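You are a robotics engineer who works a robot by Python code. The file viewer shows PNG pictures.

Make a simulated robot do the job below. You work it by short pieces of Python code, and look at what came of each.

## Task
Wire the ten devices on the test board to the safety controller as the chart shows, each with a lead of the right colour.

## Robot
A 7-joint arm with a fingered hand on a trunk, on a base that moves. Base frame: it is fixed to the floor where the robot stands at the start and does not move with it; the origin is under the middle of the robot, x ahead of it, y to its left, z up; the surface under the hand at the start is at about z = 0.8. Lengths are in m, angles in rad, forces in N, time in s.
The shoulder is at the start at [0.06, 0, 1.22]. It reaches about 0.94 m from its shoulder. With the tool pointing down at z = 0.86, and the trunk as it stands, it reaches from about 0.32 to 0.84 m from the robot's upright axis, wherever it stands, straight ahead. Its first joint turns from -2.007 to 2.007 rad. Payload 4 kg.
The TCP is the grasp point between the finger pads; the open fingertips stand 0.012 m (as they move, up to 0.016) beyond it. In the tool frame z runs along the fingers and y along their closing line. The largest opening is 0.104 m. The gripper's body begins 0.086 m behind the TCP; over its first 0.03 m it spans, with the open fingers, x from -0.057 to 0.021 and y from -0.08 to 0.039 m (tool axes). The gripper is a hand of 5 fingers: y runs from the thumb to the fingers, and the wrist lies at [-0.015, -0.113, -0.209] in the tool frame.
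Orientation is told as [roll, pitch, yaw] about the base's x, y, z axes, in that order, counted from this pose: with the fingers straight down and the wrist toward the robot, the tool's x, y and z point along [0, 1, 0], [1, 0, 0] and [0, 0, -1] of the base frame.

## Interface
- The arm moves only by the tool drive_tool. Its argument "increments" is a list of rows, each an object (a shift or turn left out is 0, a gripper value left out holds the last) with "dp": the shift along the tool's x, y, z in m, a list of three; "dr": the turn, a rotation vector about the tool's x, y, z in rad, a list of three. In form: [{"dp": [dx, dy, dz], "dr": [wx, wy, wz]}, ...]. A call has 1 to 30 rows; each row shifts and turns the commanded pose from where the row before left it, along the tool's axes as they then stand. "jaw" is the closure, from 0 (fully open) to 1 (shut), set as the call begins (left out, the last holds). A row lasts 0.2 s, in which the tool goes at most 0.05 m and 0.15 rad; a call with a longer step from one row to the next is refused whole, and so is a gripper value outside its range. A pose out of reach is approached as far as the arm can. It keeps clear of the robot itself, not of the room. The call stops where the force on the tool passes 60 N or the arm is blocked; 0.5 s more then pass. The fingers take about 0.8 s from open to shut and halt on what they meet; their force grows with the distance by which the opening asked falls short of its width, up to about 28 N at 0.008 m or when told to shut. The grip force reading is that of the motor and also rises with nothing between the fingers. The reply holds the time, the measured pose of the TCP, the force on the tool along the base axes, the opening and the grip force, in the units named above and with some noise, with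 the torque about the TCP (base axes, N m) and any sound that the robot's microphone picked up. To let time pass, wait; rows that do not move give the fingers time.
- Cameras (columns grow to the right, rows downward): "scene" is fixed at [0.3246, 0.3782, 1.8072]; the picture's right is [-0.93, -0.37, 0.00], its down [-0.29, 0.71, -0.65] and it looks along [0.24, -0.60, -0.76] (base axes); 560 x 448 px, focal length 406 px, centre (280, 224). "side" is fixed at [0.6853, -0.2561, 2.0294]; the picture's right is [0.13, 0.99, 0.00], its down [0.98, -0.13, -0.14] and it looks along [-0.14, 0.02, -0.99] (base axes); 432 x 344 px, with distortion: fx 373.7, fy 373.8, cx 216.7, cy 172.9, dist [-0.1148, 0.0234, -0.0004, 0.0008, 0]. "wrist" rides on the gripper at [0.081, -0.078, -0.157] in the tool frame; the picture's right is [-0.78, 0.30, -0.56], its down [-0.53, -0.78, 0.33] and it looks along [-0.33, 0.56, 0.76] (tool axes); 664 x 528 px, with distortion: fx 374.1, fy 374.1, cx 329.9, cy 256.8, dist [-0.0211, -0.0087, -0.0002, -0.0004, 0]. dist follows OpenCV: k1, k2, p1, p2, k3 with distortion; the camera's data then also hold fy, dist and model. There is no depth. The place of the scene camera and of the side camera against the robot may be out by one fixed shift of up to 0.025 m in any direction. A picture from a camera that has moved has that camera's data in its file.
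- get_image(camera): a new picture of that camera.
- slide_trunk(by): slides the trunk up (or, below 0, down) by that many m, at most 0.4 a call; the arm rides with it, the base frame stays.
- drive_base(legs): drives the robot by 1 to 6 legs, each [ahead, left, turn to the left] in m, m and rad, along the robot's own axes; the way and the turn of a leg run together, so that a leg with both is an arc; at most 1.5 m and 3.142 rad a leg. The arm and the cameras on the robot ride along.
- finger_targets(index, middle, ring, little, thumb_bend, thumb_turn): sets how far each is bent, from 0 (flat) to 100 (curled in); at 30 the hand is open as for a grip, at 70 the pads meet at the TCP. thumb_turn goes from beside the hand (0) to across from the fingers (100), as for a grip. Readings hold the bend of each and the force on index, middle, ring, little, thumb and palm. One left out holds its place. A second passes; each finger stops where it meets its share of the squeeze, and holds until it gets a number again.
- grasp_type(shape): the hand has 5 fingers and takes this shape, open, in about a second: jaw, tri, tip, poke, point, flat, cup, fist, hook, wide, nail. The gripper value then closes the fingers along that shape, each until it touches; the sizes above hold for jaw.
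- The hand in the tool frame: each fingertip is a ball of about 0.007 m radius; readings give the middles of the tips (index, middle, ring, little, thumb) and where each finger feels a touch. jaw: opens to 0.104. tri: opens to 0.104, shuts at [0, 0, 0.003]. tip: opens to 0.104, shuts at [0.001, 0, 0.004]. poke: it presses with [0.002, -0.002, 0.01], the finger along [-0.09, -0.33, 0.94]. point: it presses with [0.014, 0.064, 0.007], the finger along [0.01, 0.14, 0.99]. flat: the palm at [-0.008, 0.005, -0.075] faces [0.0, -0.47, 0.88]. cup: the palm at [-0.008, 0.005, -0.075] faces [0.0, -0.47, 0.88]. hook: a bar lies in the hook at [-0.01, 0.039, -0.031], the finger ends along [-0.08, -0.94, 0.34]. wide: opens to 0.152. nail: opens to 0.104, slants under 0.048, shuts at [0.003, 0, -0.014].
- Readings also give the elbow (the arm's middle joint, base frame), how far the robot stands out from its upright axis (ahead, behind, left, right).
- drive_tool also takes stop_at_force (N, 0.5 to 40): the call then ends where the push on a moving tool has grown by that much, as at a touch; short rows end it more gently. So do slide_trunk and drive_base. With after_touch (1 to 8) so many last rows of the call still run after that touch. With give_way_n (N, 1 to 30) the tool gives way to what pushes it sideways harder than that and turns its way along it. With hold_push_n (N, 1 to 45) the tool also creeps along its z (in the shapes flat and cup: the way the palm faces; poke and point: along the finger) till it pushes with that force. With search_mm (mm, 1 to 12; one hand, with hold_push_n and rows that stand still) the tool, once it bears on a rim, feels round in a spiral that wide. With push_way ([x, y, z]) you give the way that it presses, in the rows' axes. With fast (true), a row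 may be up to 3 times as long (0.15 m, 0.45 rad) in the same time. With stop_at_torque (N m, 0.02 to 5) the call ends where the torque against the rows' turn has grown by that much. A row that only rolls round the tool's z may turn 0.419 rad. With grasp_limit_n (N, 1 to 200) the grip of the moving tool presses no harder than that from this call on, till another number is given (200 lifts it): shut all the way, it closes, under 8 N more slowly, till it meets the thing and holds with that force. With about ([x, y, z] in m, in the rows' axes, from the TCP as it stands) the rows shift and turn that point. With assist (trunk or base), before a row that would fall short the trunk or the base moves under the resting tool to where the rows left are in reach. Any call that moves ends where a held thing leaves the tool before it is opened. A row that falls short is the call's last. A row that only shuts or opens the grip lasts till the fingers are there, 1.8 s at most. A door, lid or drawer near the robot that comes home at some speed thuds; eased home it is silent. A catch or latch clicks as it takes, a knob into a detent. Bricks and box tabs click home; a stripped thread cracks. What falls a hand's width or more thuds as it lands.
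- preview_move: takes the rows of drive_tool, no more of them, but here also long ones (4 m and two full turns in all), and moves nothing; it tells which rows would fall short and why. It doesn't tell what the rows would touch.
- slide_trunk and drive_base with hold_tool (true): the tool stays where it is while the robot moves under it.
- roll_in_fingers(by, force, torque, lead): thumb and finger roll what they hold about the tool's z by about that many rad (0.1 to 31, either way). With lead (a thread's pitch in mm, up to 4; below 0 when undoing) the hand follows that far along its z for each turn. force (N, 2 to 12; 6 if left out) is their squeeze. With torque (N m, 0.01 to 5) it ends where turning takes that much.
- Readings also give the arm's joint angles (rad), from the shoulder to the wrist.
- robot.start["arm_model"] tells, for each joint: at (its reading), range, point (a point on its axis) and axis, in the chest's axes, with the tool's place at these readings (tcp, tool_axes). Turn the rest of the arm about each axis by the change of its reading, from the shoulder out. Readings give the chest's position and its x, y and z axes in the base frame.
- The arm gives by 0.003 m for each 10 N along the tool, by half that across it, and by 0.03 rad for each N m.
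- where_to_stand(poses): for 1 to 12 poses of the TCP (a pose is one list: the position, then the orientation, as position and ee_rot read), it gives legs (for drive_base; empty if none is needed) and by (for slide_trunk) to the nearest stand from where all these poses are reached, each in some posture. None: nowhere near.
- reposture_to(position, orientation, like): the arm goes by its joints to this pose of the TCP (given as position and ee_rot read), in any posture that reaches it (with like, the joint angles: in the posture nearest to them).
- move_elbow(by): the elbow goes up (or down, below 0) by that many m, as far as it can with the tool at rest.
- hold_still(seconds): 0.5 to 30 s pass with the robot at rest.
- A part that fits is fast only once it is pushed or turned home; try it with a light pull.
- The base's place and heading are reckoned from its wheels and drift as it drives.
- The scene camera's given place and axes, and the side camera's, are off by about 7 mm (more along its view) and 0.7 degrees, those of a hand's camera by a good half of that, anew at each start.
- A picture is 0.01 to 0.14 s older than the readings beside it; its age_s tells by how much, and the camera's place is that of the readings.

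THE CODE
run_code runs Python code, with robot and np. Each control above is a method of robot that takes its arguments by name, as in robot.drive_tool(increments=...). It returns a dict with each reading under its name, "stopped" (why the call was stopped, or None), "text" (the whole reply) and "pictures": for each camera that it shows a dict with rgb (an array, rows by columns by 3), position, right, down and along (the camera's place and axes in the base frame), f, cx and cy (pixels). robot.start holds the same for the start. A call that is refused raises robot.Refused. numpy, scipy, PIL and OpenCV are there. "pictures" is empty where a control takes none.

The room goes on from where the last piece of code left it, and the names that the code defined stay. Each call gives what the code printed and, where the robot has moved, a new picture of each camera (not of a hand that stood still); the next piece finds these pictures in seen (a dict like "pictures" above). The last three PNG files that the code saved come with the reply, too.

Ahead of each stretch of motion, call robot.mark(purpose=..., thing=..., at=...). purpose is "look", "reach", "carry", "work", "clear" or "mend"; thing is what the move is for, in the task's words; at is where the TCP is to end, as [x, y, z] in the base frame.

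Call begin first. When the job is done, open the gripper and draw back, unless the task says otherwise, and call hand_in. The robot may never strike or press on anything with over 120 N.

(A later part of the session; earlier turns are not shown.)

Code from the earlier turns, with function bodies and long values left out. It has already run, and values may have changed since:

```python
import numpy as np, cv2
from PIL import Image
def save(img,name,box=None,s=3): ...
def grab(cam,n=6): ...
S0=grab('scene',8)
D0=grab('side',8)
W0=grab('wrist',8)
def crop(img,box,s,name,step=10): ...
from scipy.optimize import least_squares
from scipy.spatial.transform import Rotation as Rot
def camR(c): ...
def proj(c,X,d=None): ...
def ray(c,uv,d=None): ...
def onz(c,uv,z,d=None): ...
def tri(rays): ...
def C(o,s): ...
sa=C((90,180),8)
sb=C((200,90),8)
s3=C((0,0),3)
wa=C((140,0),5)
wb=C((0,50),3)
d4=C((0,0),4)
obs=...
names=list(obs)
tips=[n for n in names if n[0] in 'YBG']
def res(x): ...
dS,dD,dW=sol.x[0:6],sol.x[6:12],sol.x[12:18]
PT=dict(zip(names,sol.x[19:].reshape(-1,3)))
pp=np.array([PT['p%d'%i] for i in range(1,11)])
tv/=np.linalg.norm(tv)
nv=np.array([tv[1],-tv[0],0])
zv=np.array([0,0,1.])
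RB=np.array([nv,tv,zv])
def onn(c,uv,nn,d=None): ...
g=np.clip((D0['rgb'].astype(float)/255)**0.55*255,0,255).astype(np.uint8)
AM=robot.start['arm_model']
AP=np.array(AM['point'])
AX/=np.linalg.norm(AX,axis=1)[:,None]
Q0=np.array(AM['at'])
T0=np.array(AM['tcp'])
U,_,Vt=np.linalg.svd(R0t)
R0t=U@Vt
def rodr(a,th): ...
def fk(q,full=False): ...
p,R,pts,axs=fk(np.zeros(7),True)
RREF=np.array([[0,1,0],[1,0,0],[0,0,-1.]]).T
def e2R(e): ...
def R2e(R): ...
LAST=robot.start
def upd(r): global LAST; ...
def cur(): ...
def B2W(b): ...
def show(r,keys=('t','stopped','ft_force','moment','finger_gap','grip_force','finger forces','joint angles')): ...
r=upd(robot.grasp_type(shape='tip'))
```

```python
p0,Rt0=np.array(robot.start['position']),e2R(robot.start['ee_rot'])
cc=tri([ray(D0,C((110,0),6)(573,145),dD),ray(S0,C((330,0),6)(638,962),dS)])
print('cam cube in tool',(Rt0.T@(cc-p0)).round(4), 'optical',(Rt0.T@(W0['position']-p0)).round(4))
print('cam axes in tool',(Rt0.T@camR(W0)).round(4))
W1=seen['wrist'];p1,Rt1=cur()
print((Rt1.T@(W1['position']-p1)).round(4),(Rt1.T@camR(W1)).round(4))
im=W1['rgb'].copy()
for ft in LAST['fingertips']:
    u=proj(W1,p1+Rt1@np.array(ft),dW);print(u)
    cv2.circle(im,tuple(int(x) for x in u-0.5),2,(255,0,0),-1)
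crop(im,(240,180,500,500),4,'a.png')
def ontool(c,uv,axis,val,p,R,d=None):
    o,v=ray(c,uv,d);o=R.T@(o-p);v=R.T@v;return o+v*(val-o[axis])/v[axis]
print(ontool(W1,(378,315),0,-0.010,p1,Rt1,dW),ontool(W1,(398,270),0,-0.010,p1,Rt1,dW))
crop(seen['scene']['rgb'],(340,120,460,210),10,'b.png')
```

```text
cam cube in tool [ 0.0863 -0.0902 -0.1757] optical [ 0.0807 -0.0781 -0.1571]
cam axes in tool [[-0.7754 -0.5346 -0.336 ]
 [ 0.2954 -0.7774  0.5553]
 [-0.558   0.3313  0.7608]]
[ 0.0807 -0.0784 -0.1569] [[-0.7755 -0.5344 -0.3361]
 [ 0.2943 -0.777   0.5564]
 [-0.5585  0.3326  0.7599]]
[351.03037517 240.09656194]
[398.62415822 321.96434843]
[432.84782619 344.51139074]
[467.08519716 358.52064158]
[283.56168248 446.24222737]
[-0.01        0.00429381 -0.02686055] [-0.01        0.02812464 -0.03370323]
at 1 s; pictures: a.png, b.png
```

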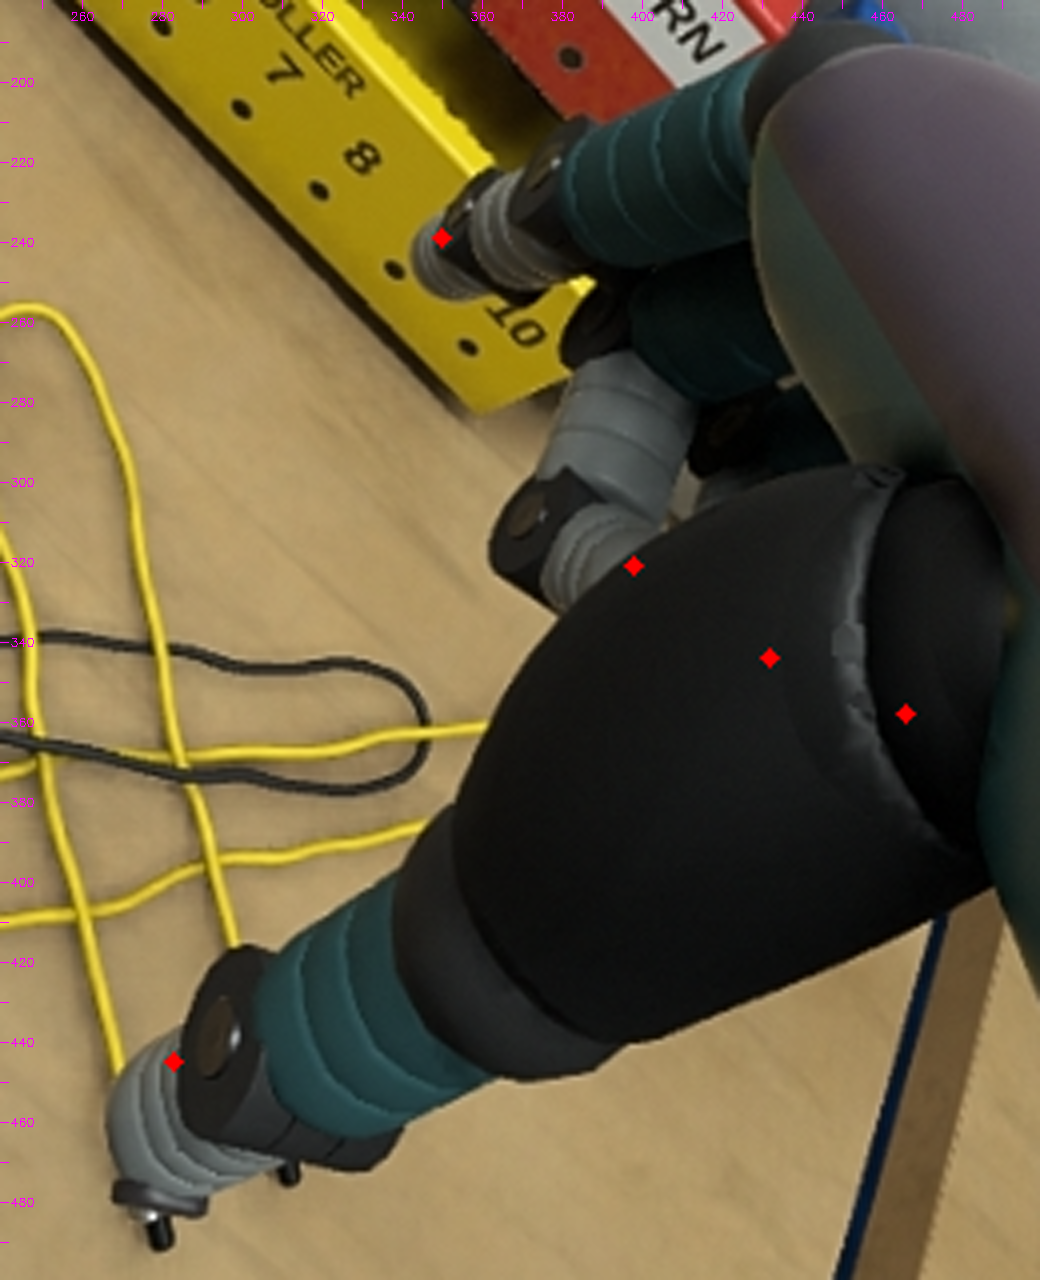

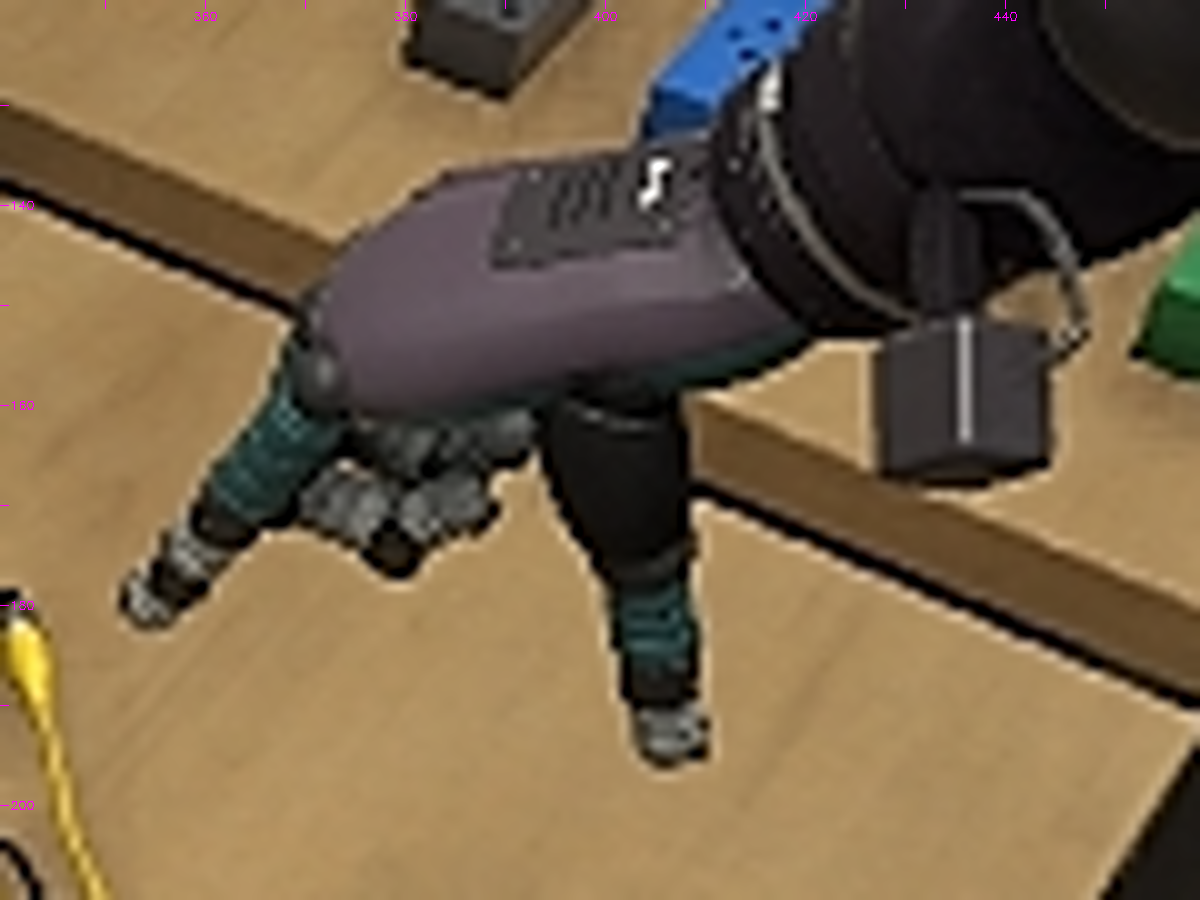

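```python
from scipy.spatial.transform import Slerp
UP=np.array([0,0,1.])
def head(phi): 
    phi=np.radians(phi); return np.cos(phi)*nv+np.sin(phi)*tv
TILT=dict(A=33.,B=45.)
def gripR(phi,mode='A',a=None):
    a=np.radians(TILT[mode] if a is None else a); f=head(phi)
    x=np.cos(a)*f+np.sin(a)*UP; z=np.sin(a)*f-np.cos(a)*UP
    if mode=='B': x=-x
    return np.array([x,np.cross(z,x),z]).T
def rv(R): return Rot.from_matrix(R).as_rotvec()
def ex(v): return Rot.from_rotvec(v).as_matrix()
def dense(wps,blend=0.04,m=40):
    # wps: list of (p,R); polyline with rounded corners
    P=[];Rs=[]
    def lerp(a,b,s): return (a[0]+(b[0]-a[0])*s, a[1]@ex(rv(a[1].T@b[1])*s))
    def L(a,b): return max(np.linalg.norm(a[0]-b[0]),np.linalg.norm(rv(a[1].T@b[1]))*0.15,1e-6)
    start=wps[0]; out=[]
    for i in range(1,len(wps)):
        a,b=wps[i-1],wps[i]
        if i<len(wps)-1:
            c=wps[i+1]; e=lerp(b,a,min(0.45,blend/L(a,b))); s2=lerp(b,c,min(0.45,blend/L(b,c)))
            out+=[lerp(start,e,s) for s in np.linspace(0,1,m,endpoint=False)]
            out+=[lerp(lerp(e,b,s),lerp(b,s2,s),s) for s in np.linspace(0,1,m,endpoint=False)]
            start=s2
        else: out+=[lerp(start,b,s) for s in np.linspace(0,1,m+1)]
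    return out
def timed(wps,v=0.04,w=0.125,blend=0.04,nmin=2):
    d=dense(wps,blend)
    c=np.r_[0,np.cumsum([max(np.linalg.norm(b[0]-a[0])/v,np.linalg.norm(rv(a[1].T@b[1]))/w,1e-9) for a,b in zip(d[:-1],d[1:])])]
    N=nmin
    while True:
        k=np.arange(N); prof=np.minimum(1,np.minimum((k+1)/2.5,(N-k)/3.))
        if prof.sum()>=c[-1]: break
        N+=1
    s=np.cumsum(prof)/prof.sum()*c[-1]; out=[]
    for x in s:
        i=min(np.searchsorted(c,x),len(c)-1); i=max(i,1); f=np.clip((x-c[i-1])/(c[i]-c[i-1]),0,1)
        a,b=d[i-1],d[i]; out.append((a[0]+(b[0]-a[0])*f,a[1]@ex(rv(a[1].T@b[1])*f)))
    return out
def rows_of(start,poses):
    rows=[];p,R=start
    for q,S in poses:
        rows.append(dict(dp=[float(x) for x in R.T@(q-p)],dr=[float(x) for x in rv(R.T@S)]));p,R=q,S
    return rows
def go(wps,v=0.04,w=0.125,blend=0.04,nmin=2,quiet=False,**kw):
    st=cur(); rows=rows_of(st,timed([st]+list(wps),v,w,blend,nmin))
    for i in range(0,len(rows),30):
        r=upd(robot.drive_tool(increments=rows[i:i+30],**kw))
        if r['stopped']: break
    p,R=cur()
    if not quiet: print('rows',len(rows),'err mm',((RB@(p-wps[-1][0]))*1e3).round(1),'deg',np.degrees(np.linalg.norm(rv(R.T@wps[-1][1]))).round(2)); show(r)
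    return r
def prev(wps,blend=0.04):
    st=cur(); d=[st]+list(wps); ps=timed(d,0.04,0.125,blend)
    k=int(np.ceil(len(ps)/29)); ps=ps[k-1::k]+([ps[-1]] if len(ps)%k else [])
    r=robot.preview_move(increments=rows_of(st,ps)); print(len(ps),r['text']); return r
def hd(tip,tail):
    d=RB@(tip-tail); return np.degrees(np.arctan2(d[1],d[0]))
ZP=0.8034
tip=onz(W0,wb(383,830),ZP,dW); tail=onz(W0,wb(525,846),ZP,dW)
print(RB@tip,hd(tip,tail),[np.linalg.norm(onz(W0,wb(x,y),ZP,dW)-tip).round(4) for x,y in [(413,833),(447,836),(490,841),(525,846)]])
phi=hd(tip,tail); Rg=gripR(phi); g=tip-0.033*head(phi)
hov=(g+UP*0.08,Rg)
prev([hov]); prev([hov,(g,Rg),(g+UP*0.06,Rg),(B2W([0.62,-0.28,0.88]),gripR(40)),(B2W([0.72,-0.327,0.84]),gripR(0))])
```

```text
[ 0.44006373 -0.13933629  0.8034    ] 125.37942346836618 [np.float64(0.0112), np.float64(0.0242), np.float64(0.0412), np.float64(0.0555)]
9 every row is in reach
fingertips at the last pose, as now bent (base frame): [[0.457, -0.25, 0.882], [0.412, -0.303, 0.915], [0.414, -0.321, 0.912], [0.418, -0.334, 0.91], [0.349, -0.294, 0.882]]
29 every row is in reach
fingertips at the last pose, as now bent (base frame): [[0.606, -0.55, 0.839], [0.588, -0.483, 0.872], [0.573, -0.474, 0.869], [0.56, -0.469, 0.867], [0.633, -0.436, 0.839]]
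at 1 s; pictures: scene, wrist, side
```

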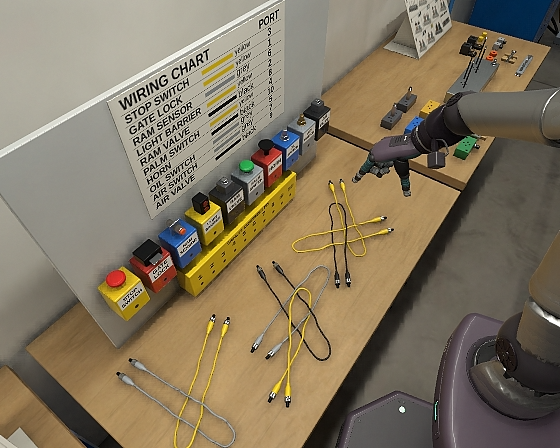

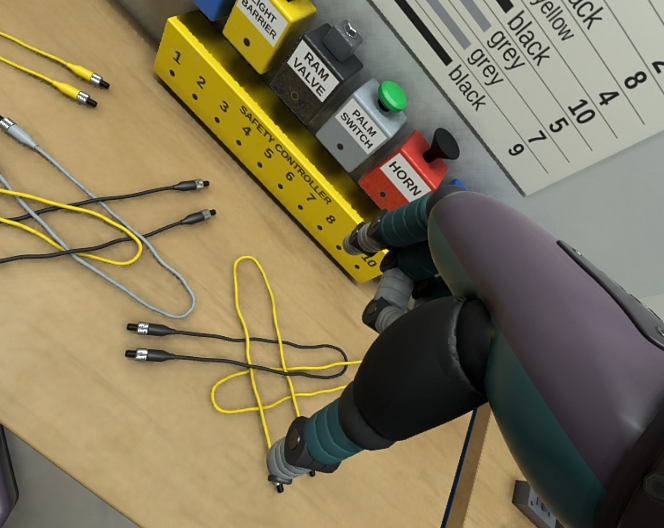

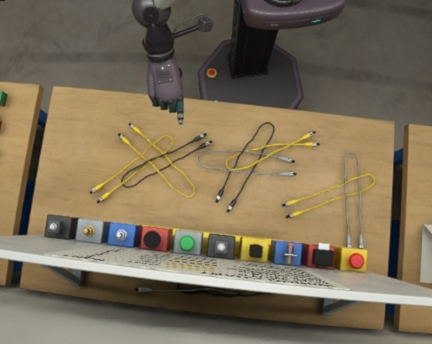

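```python
SG=0.031
g=tip-SG*head(phi)
robot.mark(purpose='reach',thing='plug of a black lead',at=list(g))
r=go([(g+UP*0.06,Rg)],jaw=0.74)
print(r['fingertips'],r['elbow'])
def look(cam='wrist',n=3):
    ims=[];ps=[];Rs=[];pc=[];Rc=[]
    for i in range(n):
        r=robot.get_image(camera=cam); c=r['pictures'][cam]; ims.append(c['rgb'].astype(np.float32))
        pc.append(c['position']);Rc.append(camR(c))
        if 'position' in r: ps.append(r['position']);Rs.append(e2R(r['ee_rot'])); upd(r)
    c=dict(c); c['rgb']=np.clip(np.mean(ims,0),0,255).astype(np.uint8)
    c['position']=np.mean(pc,0); M=Rot.from_matrix(np.array(Rc)).mean().as_matrix(); c['right'],c['down'],c['along']=M.T
    if ps: c['tp']=np.mean(ps,0); c['tR']=Rot.from_matrix(np.array(Rs)).mean().as_matrix(); c['tips']=np.array(r['fingertips'])
    else: c['tp'],c['tR']=cur(); c['tips']=np.array(LAST['fingertips'])
    return c,r
W2,r=look(); print(r.keys())
crop(W2['rgb'],(160,200,440,440),4,'a.png')
```

```text
rows 10 err mm [-0.5  0.1 -0.4] deg 0.3
TCP(board) [ 0.4575 -0.1645  0.863 ] {'t': 4.0, 'stopped': None, 'ft_force': [-0.5, 0.4, -0.2], 'moment': [-0.01, 0.02, 0.01], 'finger_gap': 0.0237, 'grip_force': 0.0, 'finger forces': [0.1, 0.0, 0.0, 0.1, 0.1, 0.0], 'joint angles': [1.047, 1.253, 0.087, 1.346, 0.763, 1.1, -1.73]}
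[[0.0001, 0.0196, 0.004], [-0.0091, -0.0031, -0.0469], [-0.0248, -0.0059, -0.0557], [-0.0368, -0.0081, -0.062], [0.0003, -0.0206, 0.0028]] [0.2253, -0.2853, 1.3311]
dict_keys(['stopped', 'text', 'taken', 'pictures'])
at 4 s; pictures: scene, wrist, side, a.png
```

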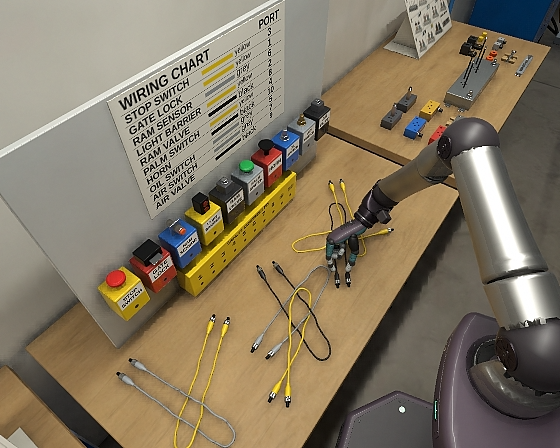

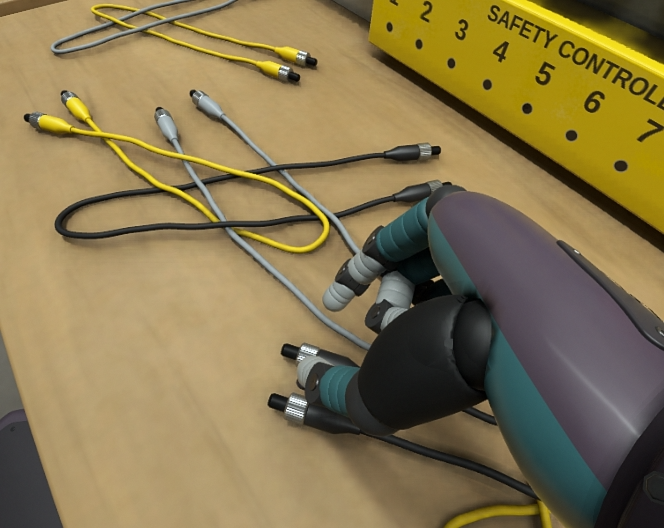

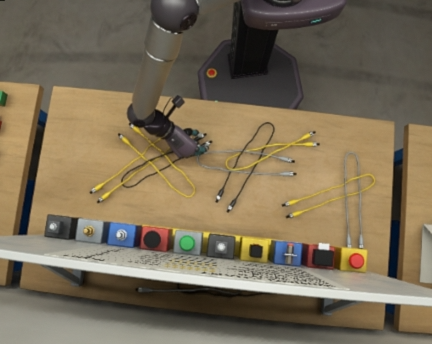

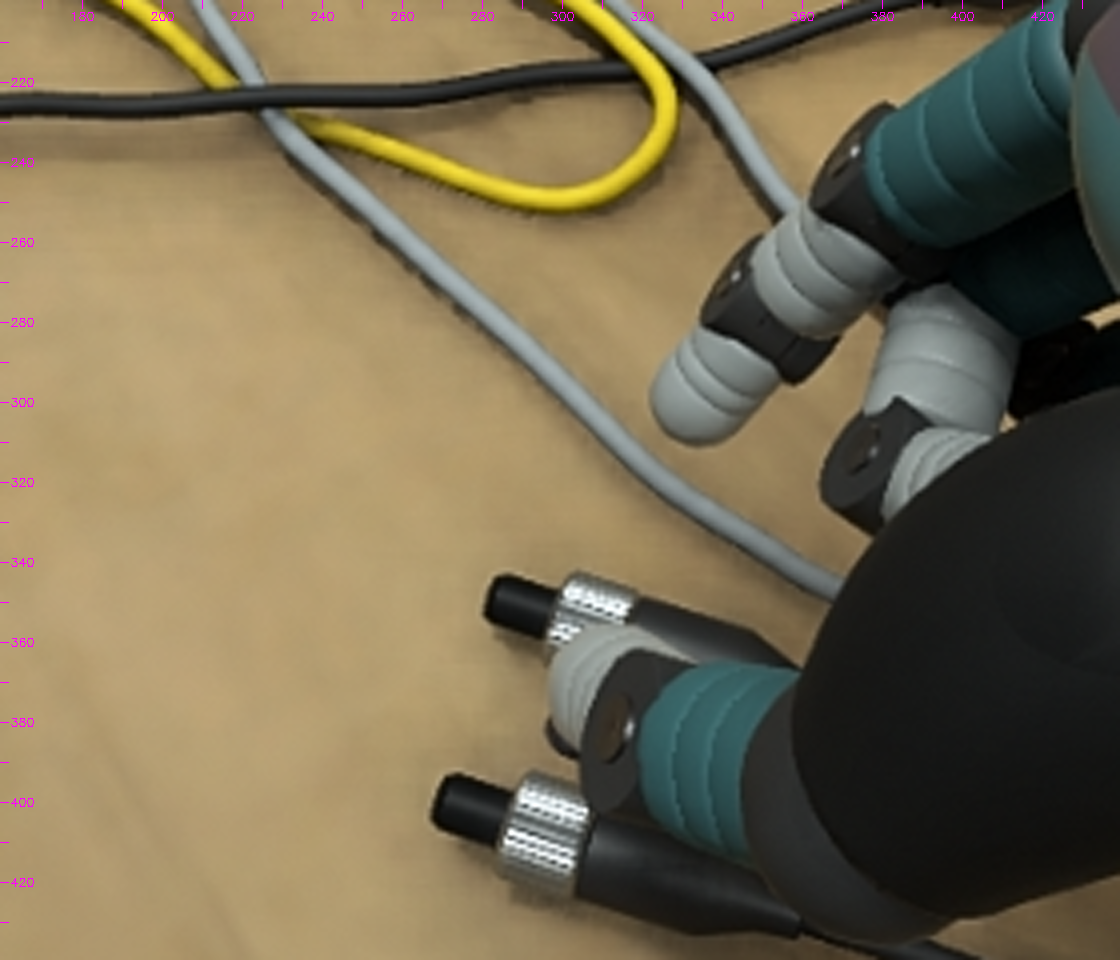

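```python
def blob(img,uv,rad=7,it=3):
    g=img.astype(float).sum(2); u,v=uv
    for _ in range(it):
        x0,y0=int(u-rad),int(v-rad); 
        if x0<0 or y0<0 or x0+2*rad+2>g.shape[1] or y0+2*rad+2>g.shape[0]: return None
        sub=g[y0:y0+2*rad+2,x0:x0+2*rad+2]; yy,xx=np.mgrid[y0:y0+2*rad+2,x0:x0+2*rad+2]+0.5
        m=(xx-u)**2+(yy-v)**2<=rad**2; bg=np.percentile(sub[m],75); lo=np.percentile(sub[m],3)
        w=np.clip((bg-sub)/(bg-lo+1e-6),0,1); w=np.clip((w-0.25)/0.5,0,1)*m
        if w.sum()<1: return None
        u,v=(w*xx).sum()/w.sum(),(w*yy).sum()/w.sum()
    return (u,v)
VIEWS=[dict(c=S0,k='S',o={n:obs[n]['S'] for n in obs if 'S' in obs[n]}),dict(c=D0,k='D',o={n:obs[n]['D'] for n in obs if 'D' in obs[n]}),dict(c=W0,k='W',o={n:obs[n]['W'] for n in obs if 'W' in obs[n]})]
o={}
for i in range(1,8):
    u=proj(W2,PT['p%d'%i],dW); b=blob(W2['rgb'],u,10); print(i,u.round(1),np.round(b,1)); o['p%d'%i]=b
for n in ['YL1','YL2','BM1','BM2','GM1','GM2','YM1','YM2','BR1','BR2']: print(n,proj(W2,PT[n],dW).round(1))
for ft in W2['tips'][[0,4]]: print(proj(W2,W2['tp']+W2['tR']@ft,dW).round(1))
crop(W2['rgb'],(0,30,460,200),3,'a.png')
```

```text
1 [385.7  29.2] [389.6  27.1]
2 [414.7  45.9] [419.   44.3]
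3 [446.7  64.8] [451.4  63.3]
4 [482.   86.7] [487.3  84.7]
5 [521.  110.9] [527.2 108.6]
6 [564.7 137.5] [571.5 135.6]
7 [613.6 167.6] [620.9 166. ]
YL1 [312.9  63.2]
YL2 [295.3  78.8]
BM1 [434.8 150.9]
BM2 [445.5 187. ]
GM1 [189.4  93.9]
GM2 [155.9 111. ]
YM1 [63.4 96.4]
YM2 [ 25.7 118.2]
BR1 [276.4 348.8]
BR2 [262.7 398.3]
[331.3 294.2]
[307.6 363.1]
at 4 s; pictures: a.png
```

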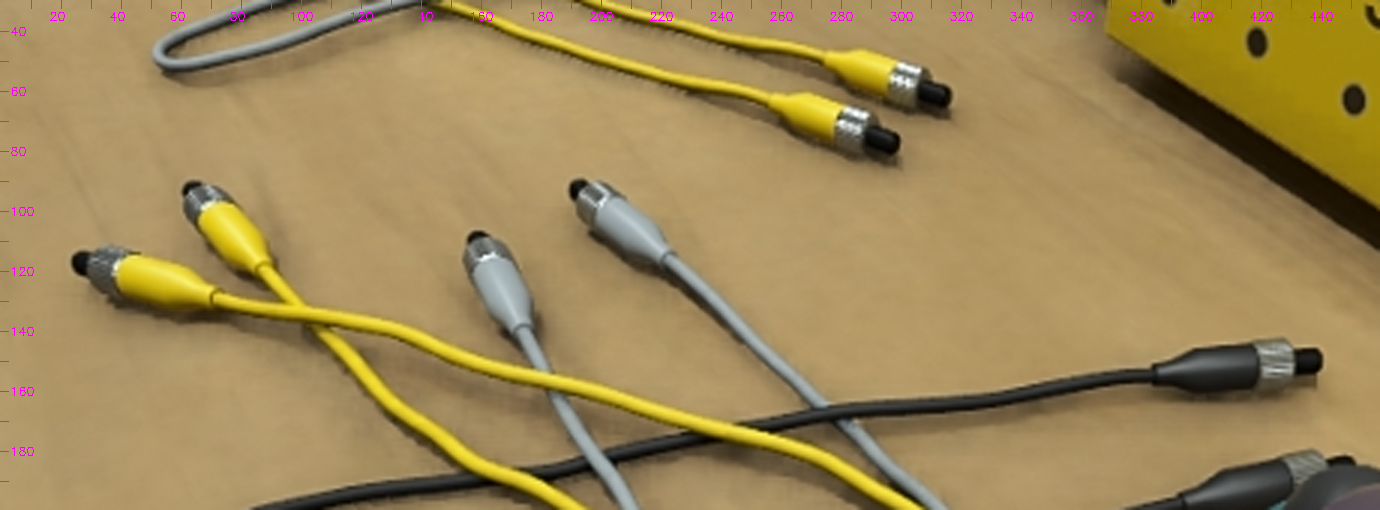

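```python
c1=C((0,30),3);c2=C((160,200),4)
o.update(YL1=c1(945,98),YL2=c1(893,143),BM1=c1(1320,359),GM1=c1(579,189),GM2=c1(478,241),YM1=c1(192,191),YM2=c1(81,262),BR1=c2(488,597),BR2=c2(436,798))
VIEWS.append(dict(c=W2,k='W',o=o,tips=[(W2['tips'][0],c2(697,398),0.8),(W2['tips'][4],c2(603,679),2.0)]))
VIEWS[0]['o'].update(d1=sa(374,1009),d2=sa(603,794),d3=sa(811,600),d8=sb(741,560),d9=sb(868,441))
VIEWS[2]['o'].update(d5=wa(773,479))
BP=np.array([0.7412,0.0935,0.0,0.8404,0.04677,0.985,0.0873,0.2757,0.0])  # n, t of port 1, dyaw, zp, pitch, zd, dpitch, t of d1, dn of devices
def sock(n,bp=None):
    bp=BP if bp is None else bp; i=int(n[1:])-1
    if n[0]=='p': b=np.array([bp[0],bp[1]-i*bp[4],bp[3]])
    else: b=np.array([bp[0]+bp[8],bp[7]-i*bp[6],bp[5]])
    b[0]+=bp[2]*(b[1]+0.117); return B2W(b)
issock=lambda n:n[0] in 'pd' and n[1:].isdigit()
def BA(verbose=True):
    global dS,dD,dW,BP,ZP
    free=[n for n in names if not issock(n)]; wv=[v for v in VIEWS if v['k']=='W']
    def unpack(x): return dict(S=x[0:6],D=x[6:12],W=x[12:18]),x[18],x[19:28],dict(zip(free,x[28:28+3*len(free)].reshape(-1,3))),x[28+3*len(free):].reshape(-1,6)
    def res(x,per=False):
        dd,zp,bp,X,e=unpack(x); r=[];j=0;pv=[]
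        for v in VIEWS:
            d=dd[v['k']]; r0=len(r)
            if v['k']=='W':
                for ft,uv,sg in v.get('tips',[]): r+=list((proj(v['c'],v['c']['tp']+v['c']['tR']@ft,d)-uv)/sg)
                d=d+e[j]; r+=list(e[j,:3]/0.0006)+list(e[j,3:]/0.0012); j+=1
            ns=list(v['o'])
            if ns:
                Y=np.array([sock(n,bp) if issock(n) else X[n] for n in ns]); sg=np.array([0.3 if issock(n) else 0.7 for n in ns])
                r+=list(((proj(v['c'],Y,d)-np.array([v['o'][n] for n in ns]))/sg[:,None]).ravel())
            pv.append(np.sqrt(np.mean(np.square(r[r0:]))))
        if per: return np.round(pv,2)
        r+=[(X[n][2]-zp)/0.0007 for n in tips]
        r+=list(x[0:3]/0.015)+list(x[3:6]/0.012)+list(x[6:9]/0.015)+list(x[9:12]/0.012)+list(x[12:15]/0.004)+list(x[15:18]/0.007)+[bp[8]/0.002]
        return np.array(r)
    x0=np.r_[dS,dD,dW,ZP,BP,np.array([PT[n] for n in free]).ravel(),np.zeros(6*len(wv))]
    s=least_squares(res,x0,loss='soft_l1',f_scale=2.0,x_scale=0.001)
    dd,ZP,BP,X,e=unpack(s.x); dS,dD,dW=dd['S'],dd['D'],dd['W']; PT.update(X)
    if verbose:
        print('rms',res(s.x,True),'\ndW',dW.round(4),'dS',dS.round(4),'dD',dD.round(4),'\nZP',round(ZP,4),'BP',BP.round(5)); print((e[-4:]*1e3).round(1))
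BA()
for n in tips: print(n,(RB@PT[n]).round(4))
```

```text
rms [0.28 0.25 0.31 0.3 ] 
dW [-0.0022 -0.0019  0.006  -0.0002  0.0007  0.002 ] dS [ 0.0055 -0.0005  0.0129 -0.0077 -0.0034 -0.0026] dD [-0.0051 -0.0004  0.0088  0.0018 -0.0038  0.    ] 
ZP 0.8051 BP [ 7.4230e-01  9.1110e-02 -2.0100e-03  8.4206e-01  4.6250e-02  9.8493e-01
  8.6400e-02  2.7201e-01 -2.3000e-04]
[[ 0.3  0.1 -0.1 -0.2  0.5  0.1]
 [-0.2 -0.1  0.2  0.2 -0.4 -0. ]]
YL1 [0.6679 0.1299 0.8051]
YL2 [0.6317 0.1135 0.8053]
BM1 [ 0.6734 -0.0627  0.8052]
BM2 [ 0.6452 -0.102   0.8052]
GM1 [0.5231 0.1506 0.8049]
GM2 [0.4824 0.1415 0.8048]
YM1 [0.4137 0.2217 0.8057]
YM2 [0.3734 0.2037 0.805 ]
BR1 [ 0.4441 -0.1384  0.8051]
BR2 [ 0.421  -0.1595  0.805 ]
YA1 [ 0.6905 -0.491   0.8051]
YA2 [ 0.6624 -0.5207  0.8051]
YB1 [ 0.4534 -0.455   0.8051]
YB2 [ 0.4128 -0.4237  0.8051]
at 4 s; pictures: none, as the robot has not moved
```

```python
PC=np.array([0.0002,-0.0005,0.0035])   # pinch centre in the tool frame
print(hd(onz(W2,c2(436,798),ZP,dW),onz(W2,c2(800,922),ZP,dW)))
tip=PT['BR1']; phi=125.4; Rg=gripR(phi); g=tip-SG*head(phi)-Rg@PC+0.001*Rg[:,1]
robot.mark(purpose='reach',thing='plug of a black lead',at=list(g))
r=go([(g+UP*0.012,Rg)],v=0.02)
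r=go([(g-UP*0.006,Rg)],v=0.003,stop_at_force=2.0); print(r['text'])
W3,_=look(); crop(W3['rgb'],(220,230,420,430),4,'a.png')
```

```text
125.12472084346996
rows 4 err mm [-0.4 -1.2  1.9] deg 0.48
TCP(board) [ 0.4641 -0.1657  0.8218] {'t': 5.5, 'stopped': None, 'ft_force': [0.9, 0.3, -0.5], 'moment': [0.01, -0.02, 0.03], 'finger_gap': 0.0237, 'grip_force': 0.1, 'finger forces': [0.1, 0.0, 0.1, 0.1, 0.0, 0.0], 'joint angles': [1.038, 1.372, 0.093, 1.239, 0.752, 1.091, -1.735]}
rows 9 err mm [ 0.  -1.3 12.9] deg 0.15
TCP(board) [ 0.4646 -0.1658  0.8148] {'t': 7.1, 'stopped': "stopped in row 6: the force on the tool changed by as much as was asked; the commanded pose now lies on the row's line, as far along as the tool got", 'ft_force': [-0.8, 1.0, 0.6], 'moment': [0.02, 0.0, -0.01], 'finger_gap': 0.0252, 'grip_force': 0.1, 'finger forces': [0.0, 0.0, 0.0, 0.1, 0.0, 0.1], 'joint angles': [1.042, 1.391, 0.096, 1.229, 0.756, 1.084, -1.737]}
t: 7.1
position: [0.4101, -0.2741, 0.8148]
ee_rot: [0.578, -0.001, 0.37]
ft_force: [-0.8, 1.0, 0.6]
moment: [0.02, 0.0, -0.01]
finger_gap: 0.0252
grip_force: 0.1
shape: tip
bend: [59.0, 93.0, 95.0, 96.0, 61.0, 100.0]
finger forces: [0.0, 0.0, 0.0, 0.1, 0.0, 0.1]
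fingertips: [[0.0001, 0.0196, 0.004], [-0.0091, -0.0031, -0.0469], [-0.0248, -0.0059, -0.0557], [-0.0368, -0.0081, -0.062], [0.0003, -0.0206, 0.0028]]
joint angles: [1.042, 1.391, 0.096, 1.229, 0.756, 1.084, -1.737]
elbow: [0.237, -0.298, 1.2837]
joints allow a turn about the tool's z of: [3.665, -1.222]
trunk travel left (down, up): [-0.801, 0.189]
robot x, y, heading: [0.0015, 0.0028, -0.003]
stands out: [0.473, 0.276, 0.276, 0.492]
chest position: [0.0004, -0.0008, 1.2206]
chest axes: [[1.0, 0.0, -0.0011], [0.0, 1.0, 0.001], [0.0011, -0.001, 1.0]]
stopped in row 6: the force on the tool changed by as much as was asked; the commanded pose now lies on the row's line, as far along as the tool got
at 7 s; pictures: scene, wrist, side, a.png
```

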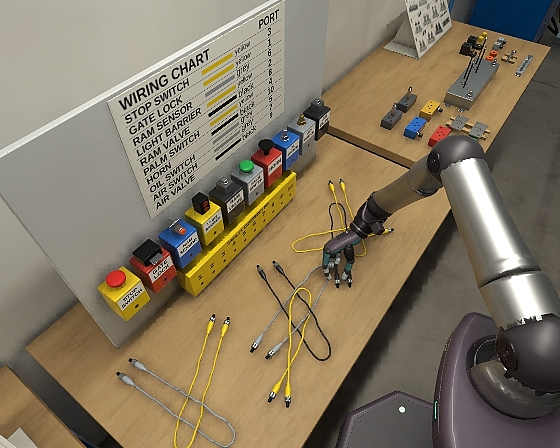

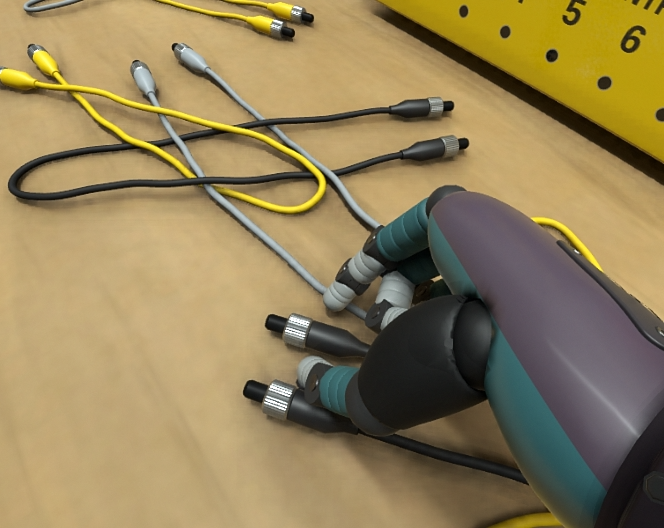

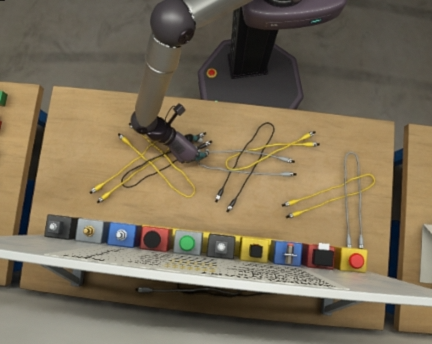

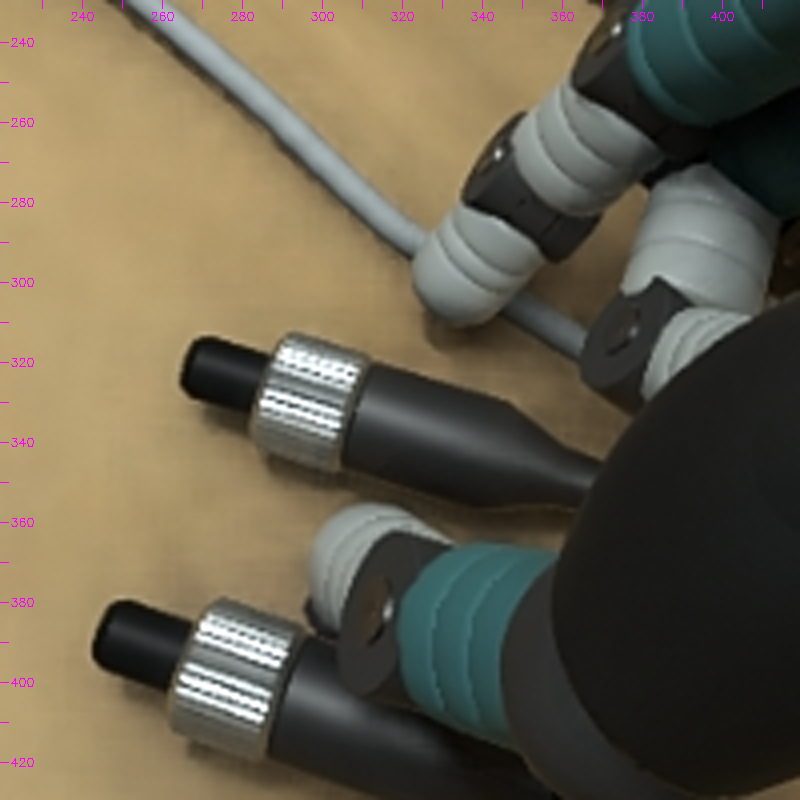

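```python
c3=C((220,230),4)
for n,uv in (('BR1',c3(190,366)),('BR2',c3(103,636))):
    print(n,proj(W3,PT[n],dW).round(1),uv,(RB@onz(W3,uv,ZP,dW)).round(4),(RB@PT[n]).round(4))
for i in range(3,7):
    u=proj(W3,sock('p%d'%i),dW); print(i,u.round(1),np.round(blob(W3['rgb'],u,10),1))
print([ (RB@(W3['tp']+W3['tR']@t)).round(4) for t in W3['tips']])
print(robot.get_image(camera='wrist')['text'])
```

```text
BR1 [271.1 323.4] (267.5, 321.5) [ 0.4432 -0.1364  0.8051] [ 0.4441 -0.1384  0.8051]
BR2 [253.7 382.9] (245.75, 389.0) [ 0.4165 -0.1598  0.8051] [ 0.421  -0.1595  0.805 ]
3 [465.4  14.8] [463.7  11.4]
4 [506.7  35.5] [505.2  32.1]
5 [553.3  59.1] [551.9  55.8]
6 [605.8  86.4] [604.5  83. ]
[array([ 0.4793, -0.1526,  0.8115]), array([ 0.4812, -0.1947,  0.8491]), array([ 0.4893, -0.211 ,  0.8479]), array([ 0.4953, -0.2233,  0.8466]), array([ 0.4467, -0.1763,  0.8126])]
taken
at 7 s; pictures: none, as the robot has not moved
```

```python
for i in range(5):
    c=robot.get_image(camera='wrist')['pictures']['wrist']
    print(c['position'],c['along'],c['age_s'],np.round(blob(c['rgb'],(551.9,55.8),10),2),proj(c,sock('p5'),dW).round(2))
print(W3['position'],W3['along'])
c=seen['wrist'];print(c['position'],c['along'],np.round(blob(c['rgb'],(551.9,55.8),10),2),proj(c,sock('p5'),dW).round(2))
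CAMP=np.array([0.0807,-0.0783,-0.157]); CAMR=Rot.from_matrix([Rt0.T@camR(W0),Rt1.T@camR(W1)]).mean().as_matrix()
def toolpose(c):
    R=camR(c)@CAMR.T; return c['position']-R@CAMP,R
for c in (W2,W3):
    p,R=toolpose(c); print((p-c['tp']).round(4),rv(c['tR'].T@R).round(4))
```

```text
[ 0.3435 -0.3171  0.9895] [ 0.4704  0.33   -0.8184] 0.034 [551.92  55.78] [553.28  59.14]
[ 0.3435 -0.3171  0.9895] [ 0.4704  0.33   -0.8184] 0.034 [551.91  55.78] [553.28  59.14]
[ 0.3435 -0.3171  0.9895] [ 0.4704  0.33   -0.8184] 0.034 [551.91  55.78] [553.28  59.14]
[ 0.3435 -0.3171  0.9895] [ 0.4704  0.33   -0.8184] 0.034 [551.91  55.79] [553.28  59.14]
[ 0.3435 -0.3171  0.9895] [ 0.4704  0.33   -0.8184] 0.034 [551.91  55.79] [553.28  59.14]
[ 0.34343333 -0.3171      0.98946667] [ 0.47051979  0.33000324 -0.81835749]
[ 0.3435 -0.3171  0.9895] [ 0.4704  0.33   -0.8184] [551.91  55.79] [553.28  59.14]
[ 0.0014 -0.0007 -0.0008] [ 0.0036 -0.0015 -0.0014]
[-0.      0.0031 -0.0006] [-0.0005  0.0029 -0.0028]
at 7 s; pictures: none, as the robot has not moved
```

```python
def camfrom(c,p,R):
    c=dict(c); c['position']=p+R@CAMP; c['right'],c['down'],c['along']=(R@CAMR).T; return c
c=camfrom(W3,W3['tp'],W3['tR'])
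for n in ['p3','p4','p5','p6']: print(n,proj(c,sock(n),dW).round(1),proj(W3,sock(n),dW).round(1))
print(proj(c,PT['BR1'],dW),proj(W3,PT['BR1'],dW),c3(190,366))
r=upd(robot.hold_still(seconds=0.5)); print(r['text'])
W3b,_=look(); p,R=toolpose(W3b); print((p-W3b['tp']).round(4),rv(W3b['tR'].T@R).round(4))
for n in ['p3','p4','p5','p6']:
    u=proj(W3b,sock(n),dW); print(n,u.round(1),np.round(blob(W3b['rgb'],u,10),1))
```

```text
p3 [461.7  13.8] [465.4  14.8]
p4 [502.7  34.4] [506.7  35.5]
p5 [548.8  58. ] [553.3  59.1]
p6 [600.7  85.2] [605.8  86.4]
[266.8042802  320.50816333] [271.13128493 323.39039682] (267.5, 321.5)
t: 7.8
position: [0.4101, -0.2741, 0.8149]
ee_rot: [0.578, -0.001, 0.37]
ft_force: [-0.2, 1.1, 0.9]
mean force: [-0.26, 0.85, 0.81]
moment: [0.02, -0.03, 0.02]
finger_gap: 0.0253
grip_force: 0.0
shape: tip
bend: [59.0, 93.0, 95.0, 96.0, 60.0, 100.0]
finger forces: [0.1, 0.0, 0.1, 0.0, 0.0, 0.1]
fingertips: [[0.0001, 0.0196, 0.004], [-0.0091, -0.0031, -0.0469], [-0.0248, -0.0059, -0.0557], [-0.0368, -0.0081, -0.062], [0.0003, -0.0206, 0.0028]]
joint angles: [1.042, 1.391, 0.096, 1.229, 0.754, 1.084, -1.737]
elbow: [0.237, -0.298, 1.2837]
trunk travel left (down, up): [-0.801, 0.189]
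robot x, y, heading: [0.0015, 0.0028, -0.003]
stands out: [0.473, 0.276, 0.276, 0.492]
chest position: [0.0004, -0.0008, 1.2206]
chest axes: [[1.0, 0.0, -0.0011], [0.0, 1.0, 0.001], [0.0011, -0.001, 1.0]]
[-0.      0.0031 -0.0006] [-0.0004  0.0029 -0.0029]
p3 [465.4  15. ] [463.7  11.5]
p4 [506.7  35.7] [505.2  32.2]
p5 [553.3  59.3] [551.9  55.9]
p6 [605.8  86.5] [604.5  83.2]
at 8 s; pictures: scene, wrist, side
```

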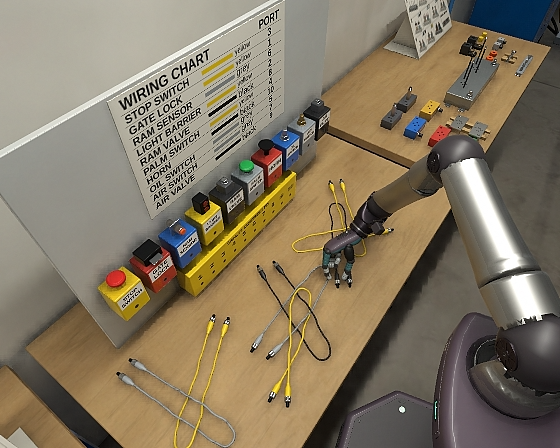

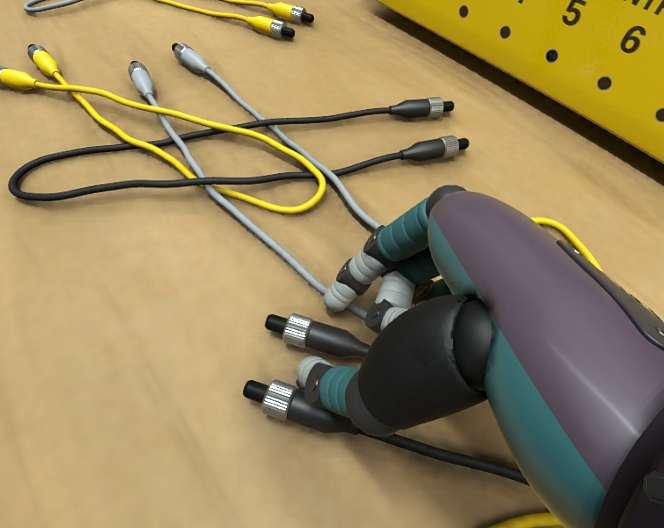

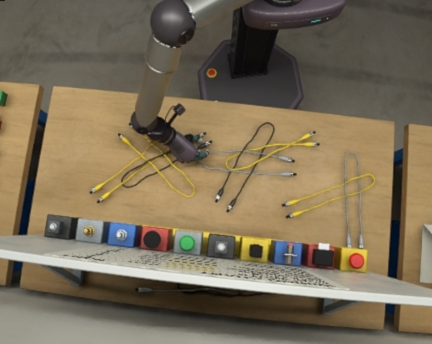

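```python
r=go([(g-UP*0.006,Rg)],v=0.003,stop_at_force=3.5)
print(r['text'])
```

```text
rows 7 err mm [-0.2 -0.9 12.4] deg 0.26
TCP(board) [ 0.4644 -0.1654  0.8143] {'t': 10.5, 'stopped': "stopped in row 4: the force on the tool changed by as much as was asked; the commanded pose now lies on the row's line, as far along as the tool got", 'ft_force': [1.1, 0.0, 2.0], 'moment': [-0.01, -0.01, 0.0], 'finger_gap': 0.0264, 'grip_force': 0.0, 'finger forces': [0.1, 0.1, 0.0, 0.0, 0.0, 0.0], 'joint angles': [1.042, 1.393, 0.098, 1.225, 0.754, 1.084, -1.735]}
t: 10.5
position: [0.41, -0.2737, 0.8143]
ee_rot: [0.578, -0.002, 0.368]
ft_force: [1.1, 0.0, 2.0]
moment: [-0.01, -0.01, 0.0]
finger_gap: 0.0264
grip_force: 0.0
shape: tip
bend: [59.0, 93.0, 95.0, 96.0, 60.0, 100.0]
finger forces: [0.1, 0.1, 0.0, 0.0, 0.0, 0.0]
fingertips: [[0.0001, 0.0196, 0.004], [-0.0087, -0.0042, -0.0473], [-0.0248, -0.0059, -0.0557], [-0.0368, -0.0081, -0.062], [0.0003, -0.0206, 0.0028]]
joint angles: [1.042, 1.393, 0.098, 1.225, 0.754, 1.084, -1.735]
elbow: [0.2321, -0.2999, 1.2858]
joints allow a turn about the tool's z of: [3.665, -1.222]
trunk travel left (down, up): [-0.801, 0.189]
robot x, y, heading: [0.0015, 0.0028, -0.003]
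stands out: [0.474, 0.276, 0.276, 0.493]
chest position: [0.0005, -0.0009, 1.2205]
chest axes: [[1.0, 0.0, -0.0011], [0.0, 1.0, 0.0011], [0.0011, -0.0011, 1.0]]
stopped in row 4: the force on the tool changed by as much as was asked; the commanded pose now lies on the row's line, as far along as the tool got
at 11 s; pictures: scene, wrist, side
```

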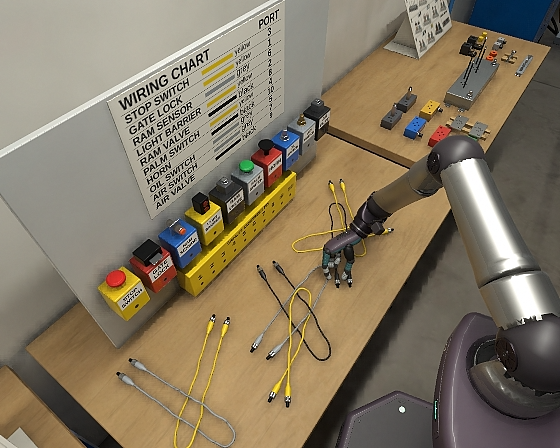

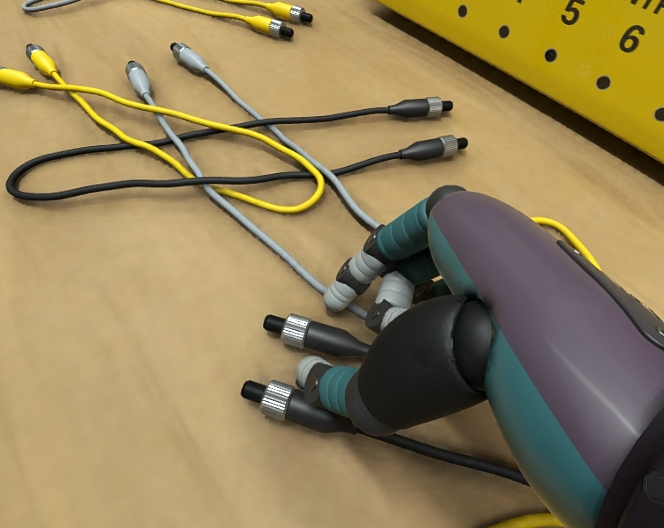

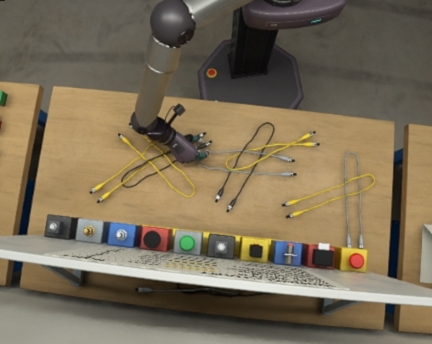

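```python
W4,_=look()
def camtool(c,d=None):
    # camera expressed in the tool frame (fixed mount)
    k=dict(c); k['position']=CAMP; k['right'],k['down'],k['along']=CAMR.T; return k
CT=camtool(W4)
def circ(im,ct,X,r,box,s,col=(255,0,0),d=None):
    u=proj(ct,X,d); o,_=ray(ct,u,d); rr=r/np.linalg.norm(X-o)*ct['f']
    cv2.circle(im,(int((u[0]-box[0])*s),int((u[1]-box[1])*s)),int(rr*s),col,1)
def big(img,box,s): return cv2.resize(img[box[1]:box[3],box[0]:box[2]],None,fx=s,fy=s,interpolation=cv2.INTER_CUBIC).copy()
box=(230,215,400,490)
a=big(W1['rgb'],box,4)
for t in ([0.0012,0.0574,0.0034],[-0.0001,-0.0591,0.0018]): circ(a,CT,np.array(t),0.007,box,4,d=dW)
b=big(W4['rgb'],box,4)
for t in W4['tips'][[0,4]]: circ(b,CT,t,0.007,box,4,d=dW)
Image.fromarray(np.hstack([a,b])).save('a.png')
crop(seen['scene']['rgb'],(310,230,380,300),10,'b.png')
```

```text
at 11 s; pictures: a.png, b.png
```

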